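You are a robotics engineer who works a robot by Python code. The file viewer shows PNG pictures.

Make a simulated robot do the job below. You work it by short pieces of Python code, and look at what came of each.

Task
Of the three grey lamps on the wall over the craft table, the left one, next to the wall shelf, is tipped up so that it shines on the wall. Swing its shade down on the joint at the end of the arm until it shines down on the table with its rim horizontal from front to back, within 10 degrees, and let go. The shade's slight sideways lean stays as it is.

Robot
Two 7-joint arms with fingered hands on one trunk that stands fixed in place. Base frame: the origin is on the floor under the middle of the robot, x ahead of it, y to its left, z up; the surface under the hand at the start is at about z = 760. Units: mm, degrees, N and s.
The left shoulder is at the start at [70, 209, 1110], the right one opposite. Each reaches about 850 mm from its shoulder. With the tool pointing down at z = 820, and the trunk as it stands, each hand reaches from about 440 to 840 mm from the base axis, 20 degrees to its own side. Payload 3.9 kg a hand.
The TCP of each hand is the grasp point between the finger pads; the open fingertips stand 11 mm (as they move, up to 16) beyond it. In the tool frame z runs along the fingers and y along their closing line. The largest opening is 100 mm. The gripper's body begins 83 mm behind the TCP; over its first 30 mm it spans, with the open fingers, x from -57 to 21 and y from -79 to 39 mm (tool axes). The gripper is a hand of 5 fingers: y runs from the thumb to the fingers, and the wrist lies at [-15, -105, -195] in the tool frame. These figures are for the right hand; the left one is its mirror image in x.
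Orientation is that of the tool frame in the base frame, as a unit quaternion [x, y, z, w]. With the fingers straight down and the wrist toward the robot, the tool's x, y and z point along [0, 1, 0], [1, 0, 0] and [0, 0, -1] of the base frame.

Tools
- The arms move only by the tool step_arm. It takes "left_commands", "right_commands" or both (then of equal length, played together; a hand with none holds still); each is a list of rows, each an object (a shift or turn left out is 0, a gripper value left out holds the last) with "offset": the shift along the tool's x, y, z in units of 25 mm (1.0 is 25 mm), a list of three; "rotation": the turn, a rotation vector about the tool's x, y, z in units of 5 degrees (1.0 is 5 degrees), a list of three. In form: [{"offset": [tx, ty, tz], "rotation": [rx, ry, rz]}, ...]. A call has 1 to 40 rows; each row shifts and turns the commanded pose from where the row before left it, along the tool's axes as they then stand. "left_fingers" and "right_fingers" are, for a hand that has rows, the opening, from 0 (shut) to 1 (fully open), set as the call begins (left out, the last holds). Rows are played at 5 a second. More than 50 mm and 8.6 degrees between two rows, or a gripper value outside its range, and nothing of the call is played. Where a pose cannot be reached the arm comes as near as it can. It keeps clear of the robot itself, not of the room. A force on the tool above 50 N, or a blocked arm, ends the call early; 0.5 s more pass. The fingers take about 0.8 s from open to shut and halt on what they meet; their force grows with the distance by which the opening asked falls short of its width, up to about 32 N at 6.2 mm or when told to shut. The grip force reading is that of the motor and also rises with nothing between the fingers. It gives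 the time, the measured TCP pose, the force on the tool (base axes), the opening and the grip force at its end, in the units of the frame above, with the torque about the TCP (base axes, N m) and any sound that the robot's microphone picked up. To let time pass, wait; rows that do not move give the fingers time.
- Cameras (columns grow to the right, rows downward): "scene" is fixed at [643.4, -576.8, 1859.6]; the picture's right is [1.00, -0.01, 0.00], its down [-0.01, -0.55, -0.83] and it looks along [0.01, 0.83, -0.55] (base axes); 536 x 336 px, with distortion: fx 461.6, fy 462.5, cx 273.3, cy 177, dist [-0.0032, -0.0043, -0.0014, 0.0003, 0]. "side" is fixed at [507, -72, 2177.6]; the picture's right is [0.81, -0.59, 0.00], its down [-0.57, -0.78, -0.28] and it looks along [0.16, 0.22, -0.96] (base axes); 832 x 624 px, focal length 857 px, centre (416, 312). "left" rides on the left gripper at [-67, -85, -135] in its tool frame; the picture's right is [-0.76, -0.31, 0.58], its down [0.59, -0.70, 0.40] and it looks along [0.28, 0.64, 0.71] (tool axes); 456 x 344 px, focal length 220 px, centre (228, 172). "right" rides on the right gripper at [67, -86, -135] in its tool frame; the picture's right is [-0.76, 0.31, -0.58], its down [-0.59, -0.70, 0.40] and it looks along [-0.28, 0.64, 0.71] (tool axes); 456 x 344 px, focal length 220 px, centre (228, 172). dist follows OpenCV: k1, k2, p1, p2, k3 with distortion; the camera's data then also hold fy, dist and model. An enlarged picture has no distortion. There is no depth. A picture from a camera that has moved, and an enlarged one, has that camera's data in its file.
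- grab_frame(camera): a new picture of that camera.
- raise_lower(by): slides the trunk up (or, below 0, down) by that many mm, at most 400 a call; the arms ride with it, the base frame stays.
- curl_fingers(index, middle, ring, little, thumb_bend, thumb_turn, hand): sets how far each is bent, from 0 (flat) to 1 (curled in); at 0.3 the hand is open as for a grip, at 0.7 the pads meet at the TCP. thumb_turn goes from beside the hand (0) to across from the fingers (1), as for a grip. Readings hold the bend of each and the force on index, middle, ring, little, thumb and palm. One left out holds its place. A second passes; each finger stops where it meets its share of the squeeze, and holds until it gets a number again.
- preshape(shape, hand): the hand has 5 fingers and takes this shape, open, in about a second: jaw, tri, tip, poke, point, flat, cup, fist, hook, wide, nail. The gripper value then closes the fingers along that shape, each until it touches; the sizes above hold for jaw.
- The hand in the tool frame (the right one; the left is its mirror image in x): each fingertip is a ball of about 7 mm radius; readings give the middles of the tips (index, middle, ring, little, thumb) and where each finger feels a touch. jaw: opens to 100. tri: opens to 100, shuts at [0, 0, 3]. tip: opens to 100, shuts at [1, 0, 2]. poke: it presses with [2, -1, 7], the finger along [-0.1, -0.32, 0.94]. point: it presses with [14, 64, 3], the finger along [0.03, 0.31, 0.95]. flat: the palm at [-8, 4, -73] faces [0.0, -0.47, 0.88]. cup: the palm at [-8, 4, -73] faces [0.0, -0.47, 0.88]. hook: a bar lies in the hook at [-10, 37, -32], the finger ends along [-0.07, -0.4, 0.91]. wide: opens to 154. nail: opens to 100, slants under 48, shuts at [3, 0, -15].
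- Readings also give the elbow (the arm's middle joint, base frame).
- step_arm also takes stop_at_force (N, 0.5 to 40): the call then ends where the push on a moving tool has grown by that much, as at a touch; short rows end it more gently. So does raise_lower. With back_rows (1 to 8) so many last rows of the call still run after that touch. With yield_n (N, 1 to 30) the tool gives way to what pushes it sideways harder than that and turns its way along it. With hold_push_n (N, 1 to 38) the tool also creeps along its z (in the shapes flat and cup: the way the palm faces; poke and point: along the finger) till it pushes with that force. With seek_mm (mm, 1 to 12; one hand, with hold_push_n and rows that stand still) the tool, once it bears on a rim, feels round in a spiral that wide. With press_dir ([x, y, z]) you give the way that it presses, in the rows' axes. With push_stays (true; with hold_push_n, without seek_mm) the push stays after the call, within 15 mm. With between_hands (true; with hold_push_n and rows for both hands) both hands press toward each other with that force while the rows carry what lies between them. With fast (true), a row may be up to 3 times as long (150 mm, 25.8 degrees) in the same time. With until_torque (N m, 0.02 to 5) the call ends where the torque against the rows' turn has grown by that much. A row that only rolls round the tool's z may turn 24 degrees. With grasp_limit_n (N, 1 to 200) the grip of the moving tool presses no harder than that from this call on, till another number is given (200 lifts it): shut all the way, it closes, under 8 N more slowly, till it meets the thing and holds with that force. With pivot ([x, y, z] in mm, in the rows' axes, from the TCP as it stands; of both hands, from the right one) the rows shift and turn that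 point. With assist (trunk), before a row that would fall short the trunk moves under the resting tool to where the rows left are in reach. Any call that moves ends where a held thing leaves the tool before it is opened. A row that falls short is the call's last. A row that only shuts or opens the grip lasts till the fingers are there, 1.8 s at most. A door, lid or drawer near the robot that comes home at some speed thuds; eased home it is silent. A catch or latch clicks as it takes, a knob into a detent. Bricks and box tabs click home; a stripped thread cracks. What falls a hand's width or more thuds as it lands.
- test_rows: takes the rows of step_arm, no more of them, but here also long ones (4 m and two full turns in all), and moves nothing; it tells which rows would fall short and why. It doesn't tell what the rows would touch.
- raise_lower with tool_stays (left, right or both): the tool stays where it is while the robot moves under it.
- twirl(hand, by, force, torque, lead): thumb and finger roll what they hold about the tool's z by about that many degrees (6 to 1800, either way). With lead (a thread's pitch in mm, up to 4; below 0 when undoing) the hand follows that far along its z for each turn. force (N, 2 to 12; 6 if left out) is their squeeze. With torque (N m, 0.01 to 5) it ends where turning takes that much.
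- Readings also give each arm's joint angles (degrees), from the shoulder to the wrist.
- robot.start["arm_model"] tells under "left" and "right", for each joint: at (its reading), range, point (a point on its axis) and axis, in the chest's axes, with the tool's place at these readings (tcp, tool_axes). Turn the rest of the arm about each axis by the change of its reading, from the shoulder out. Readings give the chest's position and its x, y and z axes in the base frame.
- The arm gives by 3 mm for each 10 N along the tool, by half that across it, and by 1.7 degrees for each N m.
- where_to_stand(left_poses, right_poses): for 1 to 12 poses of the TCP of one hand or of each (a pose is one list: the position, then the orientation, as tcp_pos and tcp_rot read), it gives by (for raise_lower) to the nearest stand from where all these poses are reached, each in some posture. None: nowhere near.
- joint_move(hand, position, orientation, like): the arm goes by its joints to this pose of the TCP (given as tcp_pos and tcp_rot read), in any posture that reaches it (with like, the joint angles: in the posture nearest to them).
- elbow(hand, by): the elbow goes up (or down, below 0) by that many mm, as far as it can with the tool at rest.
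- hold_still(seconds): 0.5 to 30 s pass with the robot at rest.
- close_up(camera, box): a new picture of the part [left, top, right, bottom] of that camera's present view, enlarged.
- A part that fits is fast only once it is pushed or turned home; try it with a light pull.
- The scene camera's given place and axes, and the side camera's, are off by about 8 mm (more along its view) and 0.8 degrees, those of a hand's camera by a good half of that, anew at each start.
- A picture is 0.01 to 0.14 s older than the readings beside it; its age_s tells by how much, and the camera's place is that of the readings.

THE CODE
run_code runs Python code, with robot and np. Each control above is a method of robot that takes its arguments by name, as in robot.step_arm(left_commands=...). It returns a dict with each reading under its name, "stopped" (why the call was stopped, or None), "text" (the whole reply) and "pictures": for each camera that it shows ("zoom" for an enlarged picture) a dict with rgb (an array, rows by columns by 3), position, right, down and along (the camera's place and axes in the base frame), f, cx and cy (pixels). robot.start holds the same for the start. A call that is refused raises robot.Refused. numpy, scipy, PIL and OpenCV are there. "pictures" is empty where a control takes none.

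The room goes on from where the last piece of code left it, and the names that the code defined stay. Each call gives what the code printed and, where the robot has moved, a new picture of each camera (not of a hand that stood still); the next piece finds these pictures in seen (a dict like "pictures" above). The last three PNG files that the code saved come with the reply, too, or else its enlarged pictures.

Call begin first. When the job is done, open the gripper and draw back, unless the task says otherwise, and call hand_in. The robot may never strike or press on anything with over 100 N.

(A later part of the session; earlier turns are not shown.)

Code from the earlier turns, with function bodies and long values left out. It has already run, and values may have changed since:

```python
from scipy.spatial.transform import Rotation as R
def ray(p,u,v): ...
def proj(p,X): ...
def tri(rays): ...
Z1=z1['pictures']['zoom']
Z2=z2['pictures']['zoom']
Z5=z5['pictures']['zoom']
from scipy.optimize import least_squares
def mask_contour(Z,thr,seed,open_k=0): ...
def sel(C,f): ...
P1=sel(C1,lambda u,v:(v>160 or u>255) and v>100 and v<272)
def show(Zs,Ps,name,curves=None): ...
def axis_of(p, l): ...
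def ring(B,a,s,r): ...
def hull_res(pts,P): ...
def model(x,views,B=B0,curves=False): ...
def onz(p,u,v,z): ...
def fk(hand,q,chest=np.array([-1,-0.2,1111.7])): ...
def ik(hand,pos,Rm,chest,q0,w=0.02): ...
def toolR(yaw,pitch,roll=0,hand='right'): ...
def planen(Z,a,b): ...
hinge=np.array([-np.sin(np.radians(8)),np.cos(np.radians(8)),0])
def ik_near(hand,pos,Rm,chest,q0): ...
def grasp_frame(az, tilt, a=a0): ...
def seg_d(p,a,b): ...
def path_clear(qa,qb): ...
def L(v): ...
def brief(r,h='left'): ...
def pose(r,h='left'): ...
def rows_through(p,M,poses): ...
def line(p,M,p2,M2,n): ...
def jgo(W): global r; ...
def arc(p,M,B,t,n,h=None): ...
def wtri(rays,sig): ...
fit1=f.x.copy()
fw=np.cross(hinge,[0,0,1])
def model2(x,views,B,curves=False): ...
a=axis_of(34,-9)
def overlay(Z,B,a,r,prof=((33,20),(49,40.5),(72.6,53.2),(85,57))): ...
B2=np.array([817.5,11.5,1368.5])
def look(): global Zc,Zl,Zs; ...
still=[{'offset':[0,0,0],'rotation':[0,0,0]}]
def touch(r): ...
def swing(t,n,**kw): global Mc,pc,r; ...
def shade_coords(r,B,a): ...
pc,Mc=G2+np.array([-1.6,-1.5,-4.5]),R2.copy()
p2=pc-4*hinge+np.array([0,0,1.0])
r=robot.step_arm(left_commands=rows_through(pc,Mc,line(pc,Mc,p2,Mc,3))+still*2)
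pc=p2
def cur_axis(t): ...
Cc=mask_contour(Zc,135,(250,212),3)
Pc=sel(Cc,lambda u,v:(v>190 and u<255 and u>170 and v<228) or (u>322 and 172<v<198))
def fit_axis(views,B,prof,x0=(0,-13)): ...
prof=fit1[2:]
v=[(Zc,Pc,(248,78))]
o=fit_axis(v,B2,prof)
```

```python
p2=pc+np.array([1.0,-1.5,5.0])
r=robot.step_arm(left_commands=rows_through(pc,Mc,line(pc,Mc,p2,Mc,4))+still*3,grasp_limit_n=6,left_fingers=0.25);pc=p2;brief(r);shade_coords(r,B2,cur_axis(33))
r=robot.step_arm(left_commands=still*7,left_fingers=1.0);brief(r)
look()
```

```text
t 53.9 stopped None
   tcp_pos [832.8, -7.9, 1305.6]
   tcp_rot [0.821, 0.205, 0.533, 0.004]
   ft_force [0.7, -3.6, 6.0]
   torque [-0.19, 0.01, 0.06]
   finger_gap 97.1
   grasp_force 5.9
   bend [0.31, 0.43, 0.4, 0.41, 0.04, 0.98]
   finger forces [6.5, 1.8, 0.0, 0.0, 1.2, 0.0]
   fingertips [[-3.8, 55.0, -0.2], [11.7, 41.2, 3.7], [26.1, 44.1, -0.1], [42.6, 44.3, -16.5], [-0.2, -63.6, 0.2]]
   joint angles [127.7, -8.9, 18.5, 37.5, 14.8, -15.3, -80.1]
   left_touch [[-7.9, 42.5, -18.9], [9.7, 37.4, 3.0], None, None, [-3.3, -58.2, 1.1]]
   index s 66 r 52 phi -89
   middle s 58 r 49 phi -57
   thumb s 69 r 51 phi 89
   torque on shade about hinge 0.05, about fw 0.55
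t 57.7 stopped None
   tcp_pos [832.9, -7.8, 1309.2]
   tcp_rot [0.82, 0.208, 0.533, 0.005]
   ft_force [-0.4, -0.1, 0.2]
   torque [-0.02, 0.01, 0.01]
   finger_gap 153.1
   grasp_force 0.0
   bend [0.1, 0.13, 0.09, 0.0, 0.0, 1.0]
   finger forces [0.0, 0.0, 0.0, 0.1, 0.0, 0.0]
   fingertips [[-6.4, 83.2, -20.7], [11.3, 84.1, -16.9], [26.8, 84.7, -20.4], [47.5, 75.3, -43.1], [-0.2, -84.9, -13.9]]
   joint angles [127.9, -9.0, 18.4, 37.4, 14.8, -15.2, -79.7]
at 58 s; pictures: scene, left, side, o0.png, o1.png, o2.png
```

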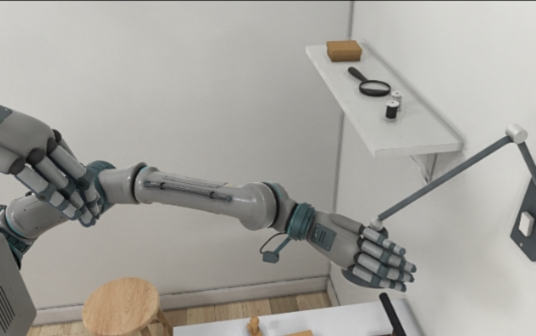

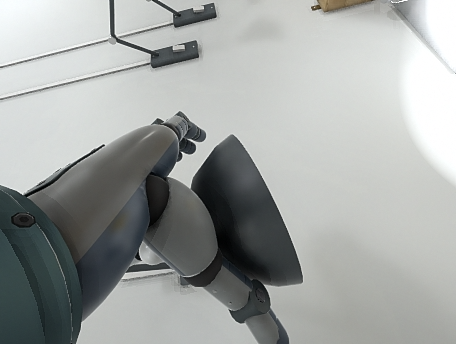

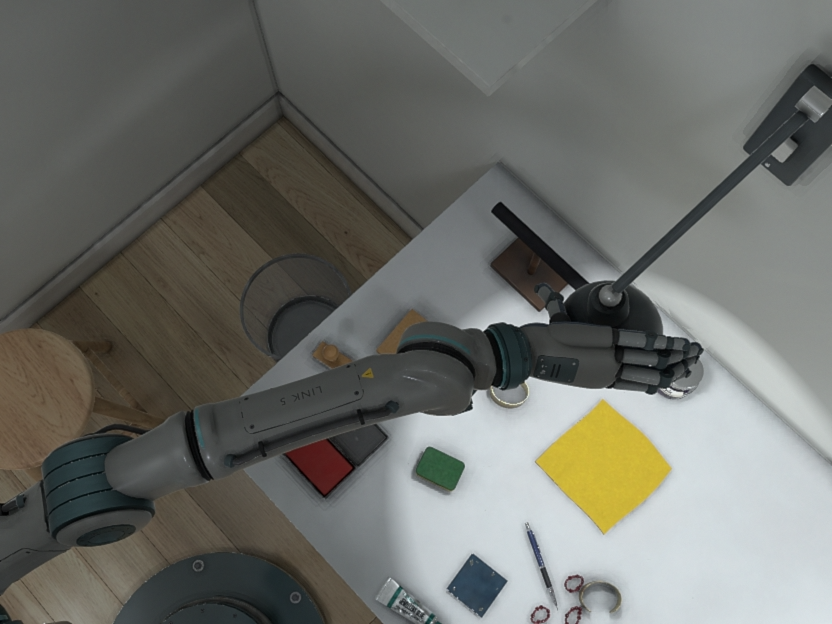

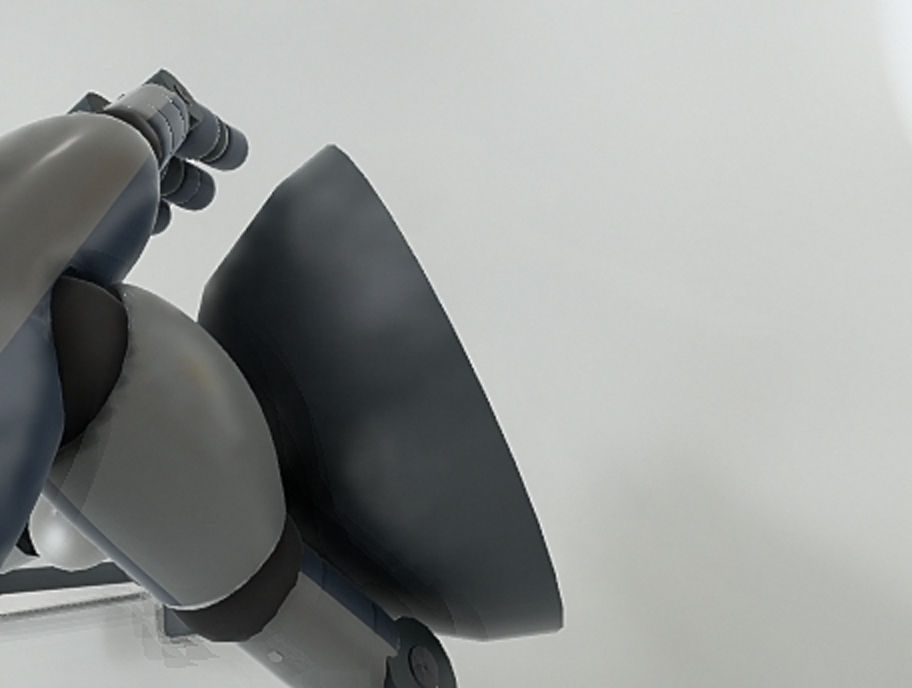

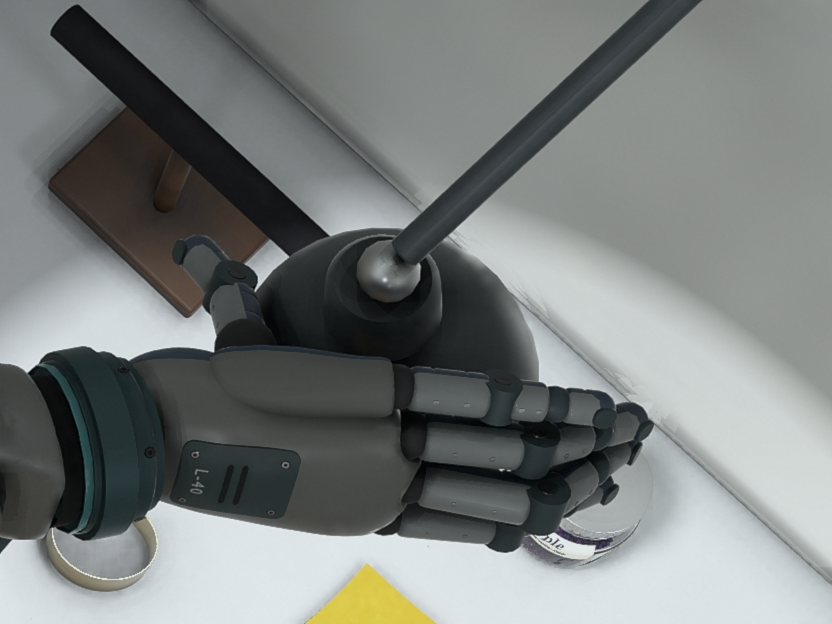

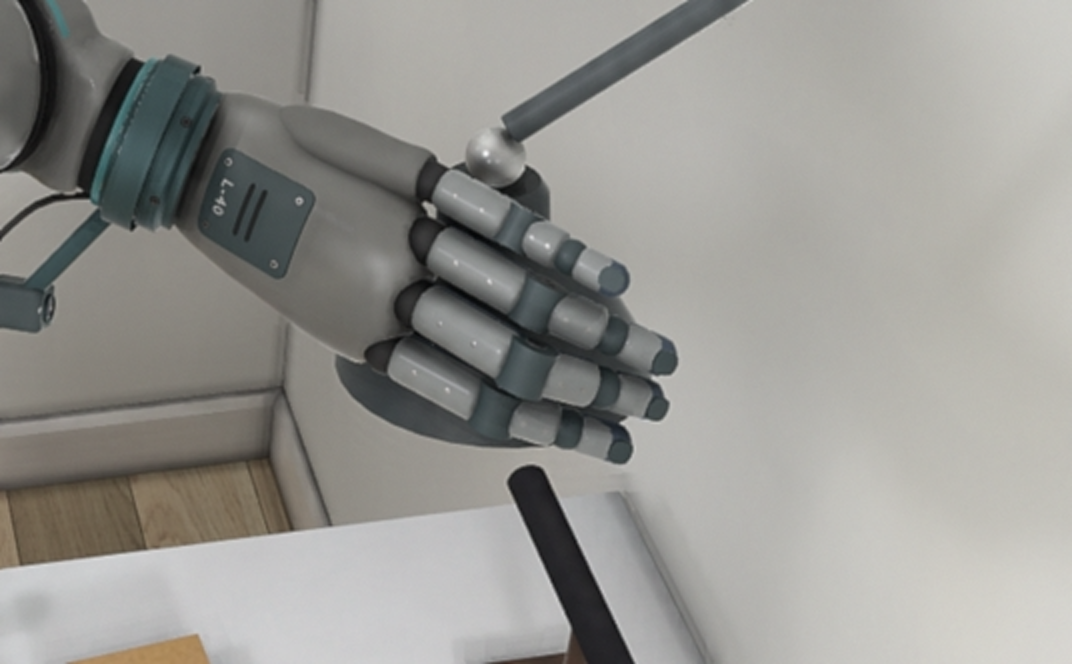

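```python
p,M=pose(r)
pa=p-90*M[:,2]; pb=pa+np.array([-90,-10,-30])
rows=rows_through(p,M,line(p,M,pa,M,12)+line(pa,M,pb,M,10))
tt=robot.test_rows(left_commands=rows)['text'].split('\n')[0];print(tt)
if 'every row' in tt:
    r=robot.step_arm(left_commands=rows,stop_at_force=4);brief(r)
```

```text
every row is in reach
t 65.5 stopped None
   tcp_pos [665.0, -34.2, 1311.0]
   tcp_rot [0.823, 0.199, 0.531, 0.002]
   ft_force [-0.8, -0.4, -0.1]
   torque [0.0, 0.02, 0.02]
   finger_gap 153.1
   grasp_force 0.1
   bend [0.1, 0.13, 0.09, 0.0, 0.0, 1.0]
   finger forces [0.0, 0.1, 0.1, 0.0, 0.0, 0.1]
   fingertips [[-6.4, 83.2, -20.7], [11.3, 84.1, -16.9], [26.8, 84.7, -20.4], [47.5, 75.3, -43.1], [-0.2, -84.9, -13.9]]
   joint angles [165.7, -6.4, 24.0, 93.1, 11.8, 7.3, -78.7]
at 66 s; pictures: scene, left, side
```

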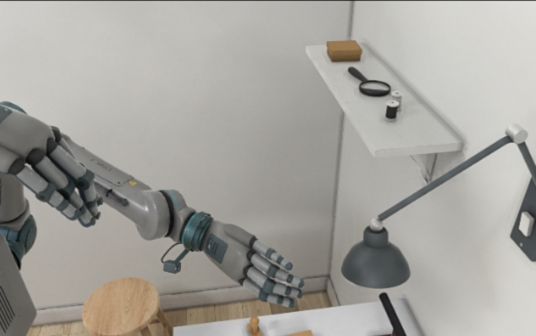

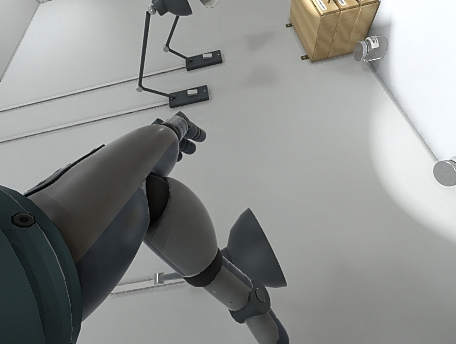

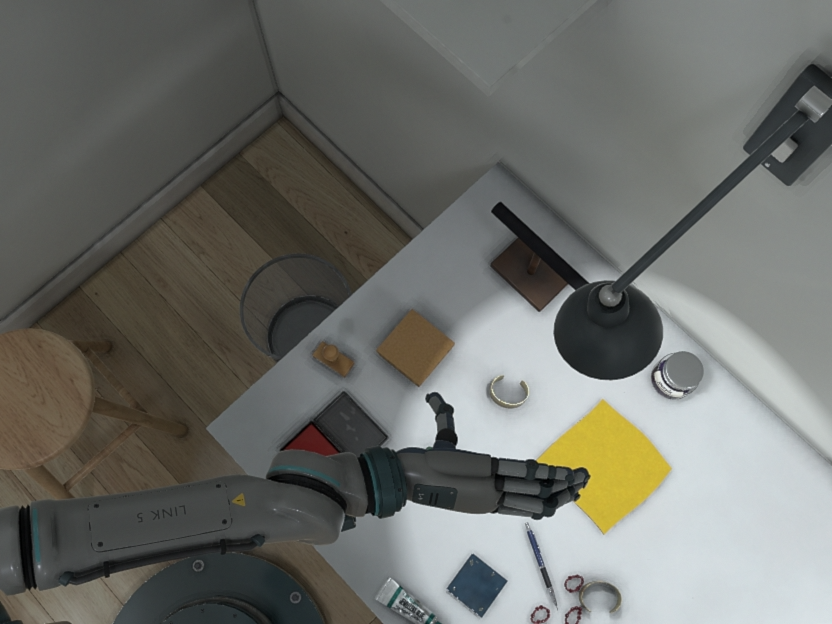

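```python
r=robot.hold_still(seconds=5)
A1=robot.close_up(camera='scene',box=[320,190,450,310])['pictures']['zoom']
A2=robot.close_up(camera='side',box=[530,250,690,400])['pictures']['zoom']
A3=robot.close_up(camera='right',box=[125,20,225,95])['pictures']['zoom']
def same_px(Zold,uv,Znew):
    o,w=ray(Zold,*uv);return proj(Znew,o+w*700)
b1=same_px(Z1,(188,95),A1);b2=same_px(Z2,(292,314),A2);print(b1,b2,proj(A3,B2))
Q1=sel(mask_contour(A1,135,(243,200),3),lambda u,v:v>150 and v<272 and not (u>245 and u<290 and v>268))
Q2=sel(mask_contour(A2,95,(400,400),3),lambda u,v:v>200)
Q3=sel(mask_contour(A3,115,(240,230),3),lambda u,v:v>165)
v=[(A1,Q1,tuple(b1)),(A2,Q2,tuple(b2))]
for vv in (v[:1],v[1:],v): o=fit_axis(vv,B2,prof);print(o)
show([A1,A2,A3],[Q1[::3],Q2[::3],Q3[::3]],'c.png',model(np.concatenate([o[0],prof]),v+[(A3,Q3,tuple(proj(A3,B2)+np.array([229,70])-proj(Z5,B2)))],B2,curves=True))
```

```text
[243.29861023  95.00093631] [416.65085011 188.9524107 ] [243.87225815 124.80159476]
(array([  2.59688453, -14.42765939]), np.float64(0.5), np.float64(-14.6), np.float64(0.39))
(array([  2.42314249, -13.31931599]), np.float64(0.5), np.float64(-13.5), np.float64(7.51))
(array([  2.52854475, -13.37183255]), np.float64(0.6), np.float64(-13.6), np.float64(6.62))
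at 71 s; pictures: scene, side, c.png
```

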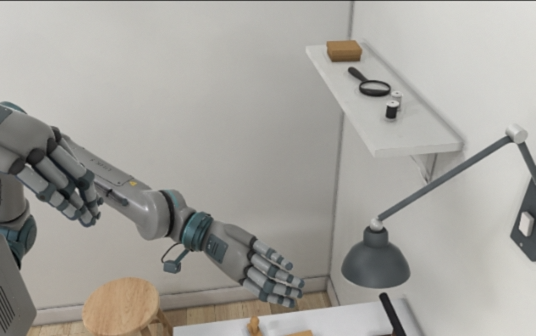

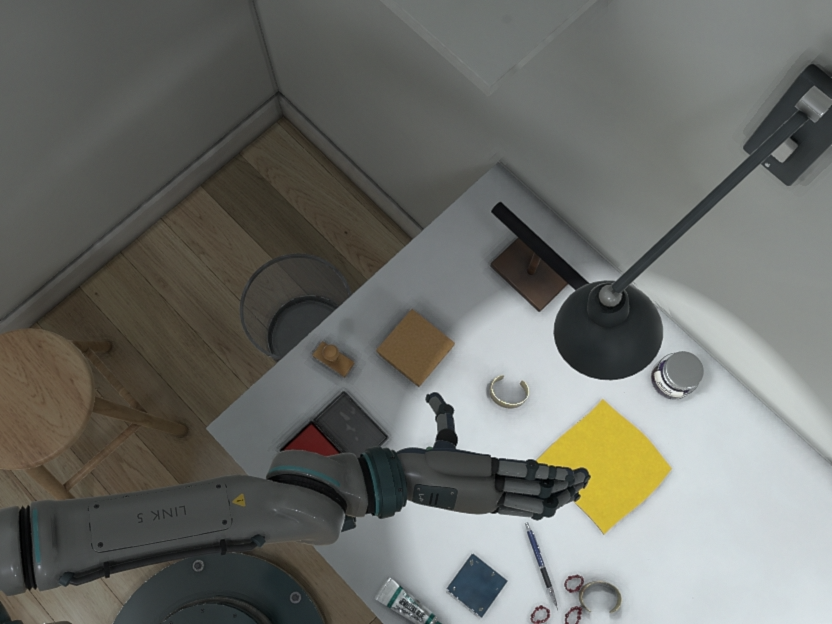

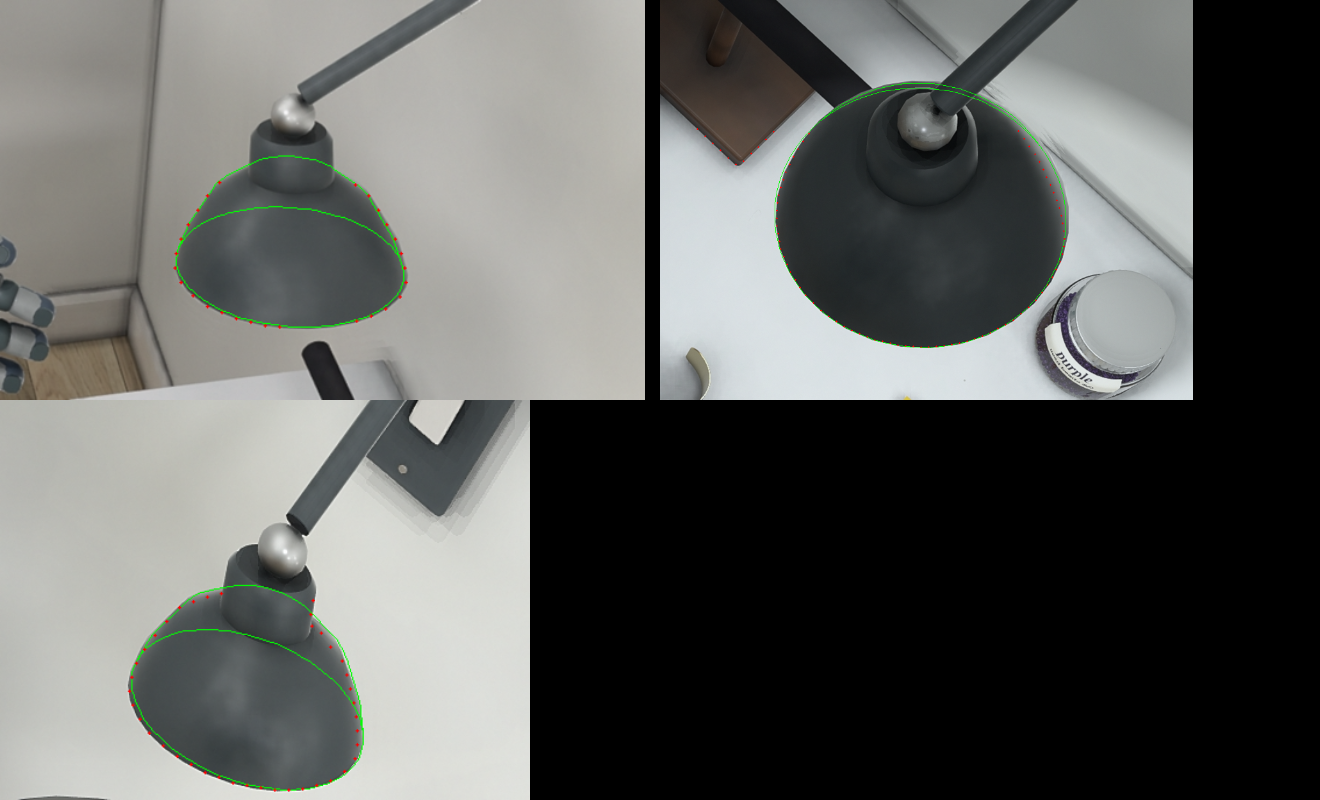

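```python
p,M=pose(r)
rows=rows_through(p,M,line(p,M,p+np.array([-80,0,-70]),M,10))
tt=robot.test_rows(left_commands=rows)['text'].split('\n')[0];print(tt)
if 'every row' in tt:
    r=robot.step_arm(left_commands=rows,stop_at_force=5);brief(r)
```

```text
every row is in reach
t 75.2 stopped None
   tcp_pos [584.1, -33.6, 1241.6]
   tcp_rot [0.824, 0.199, 0.531, 0.001]
   ft_force [0.1, -0.2, -0.4]
   torque [-0.05, 0.03, 0.01]
   finger_gap 153.1
   grasp_force 0.0
   bend [0.1, 0.13, 0.09, 0.0, 0.0, 1.0]
   finger forces [0.0, 0.0, 0.0, 0.0, 0.1, 0.0]
   fingertips [[-6.4, 83.2, -20.7], [11.3, 84.1, -16.9], [26.8, 84.7, -20.4], [47.5, 75.3, -43.1], [-0.2, -84.9, -13.9]]
   joint angles [169.7, 3.0, 33.5, 116.5, 19.7, 28.5, -101.7]
at 75 s; pictures: scene, left, side
```

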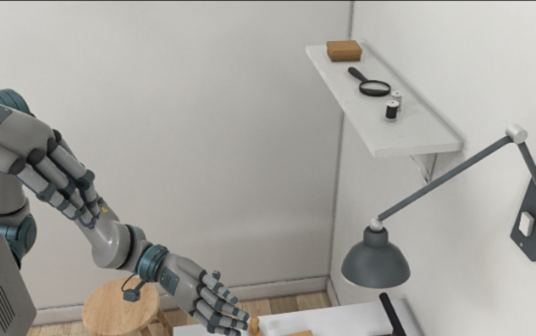

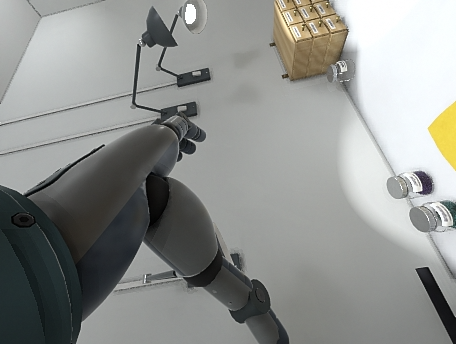

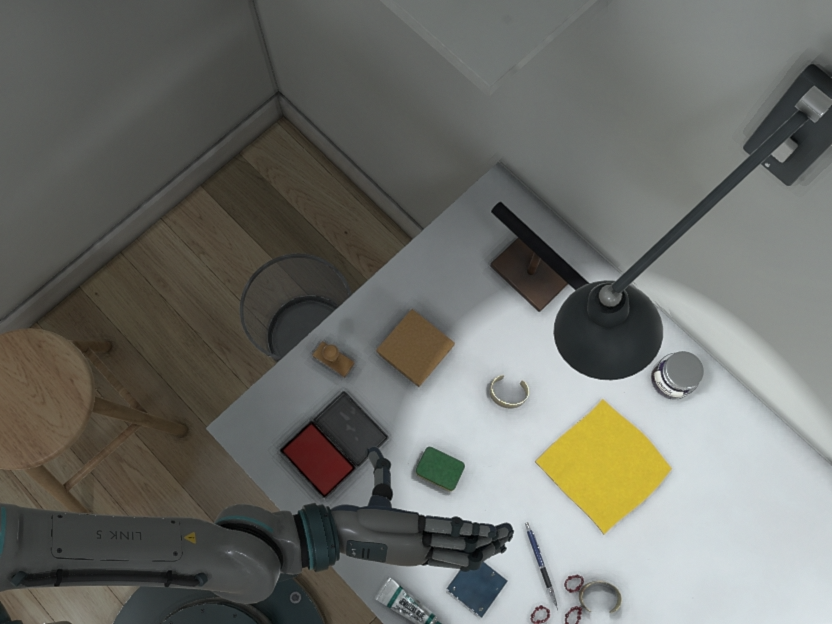

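Request:
hand_in()

```text
Handed in.
```

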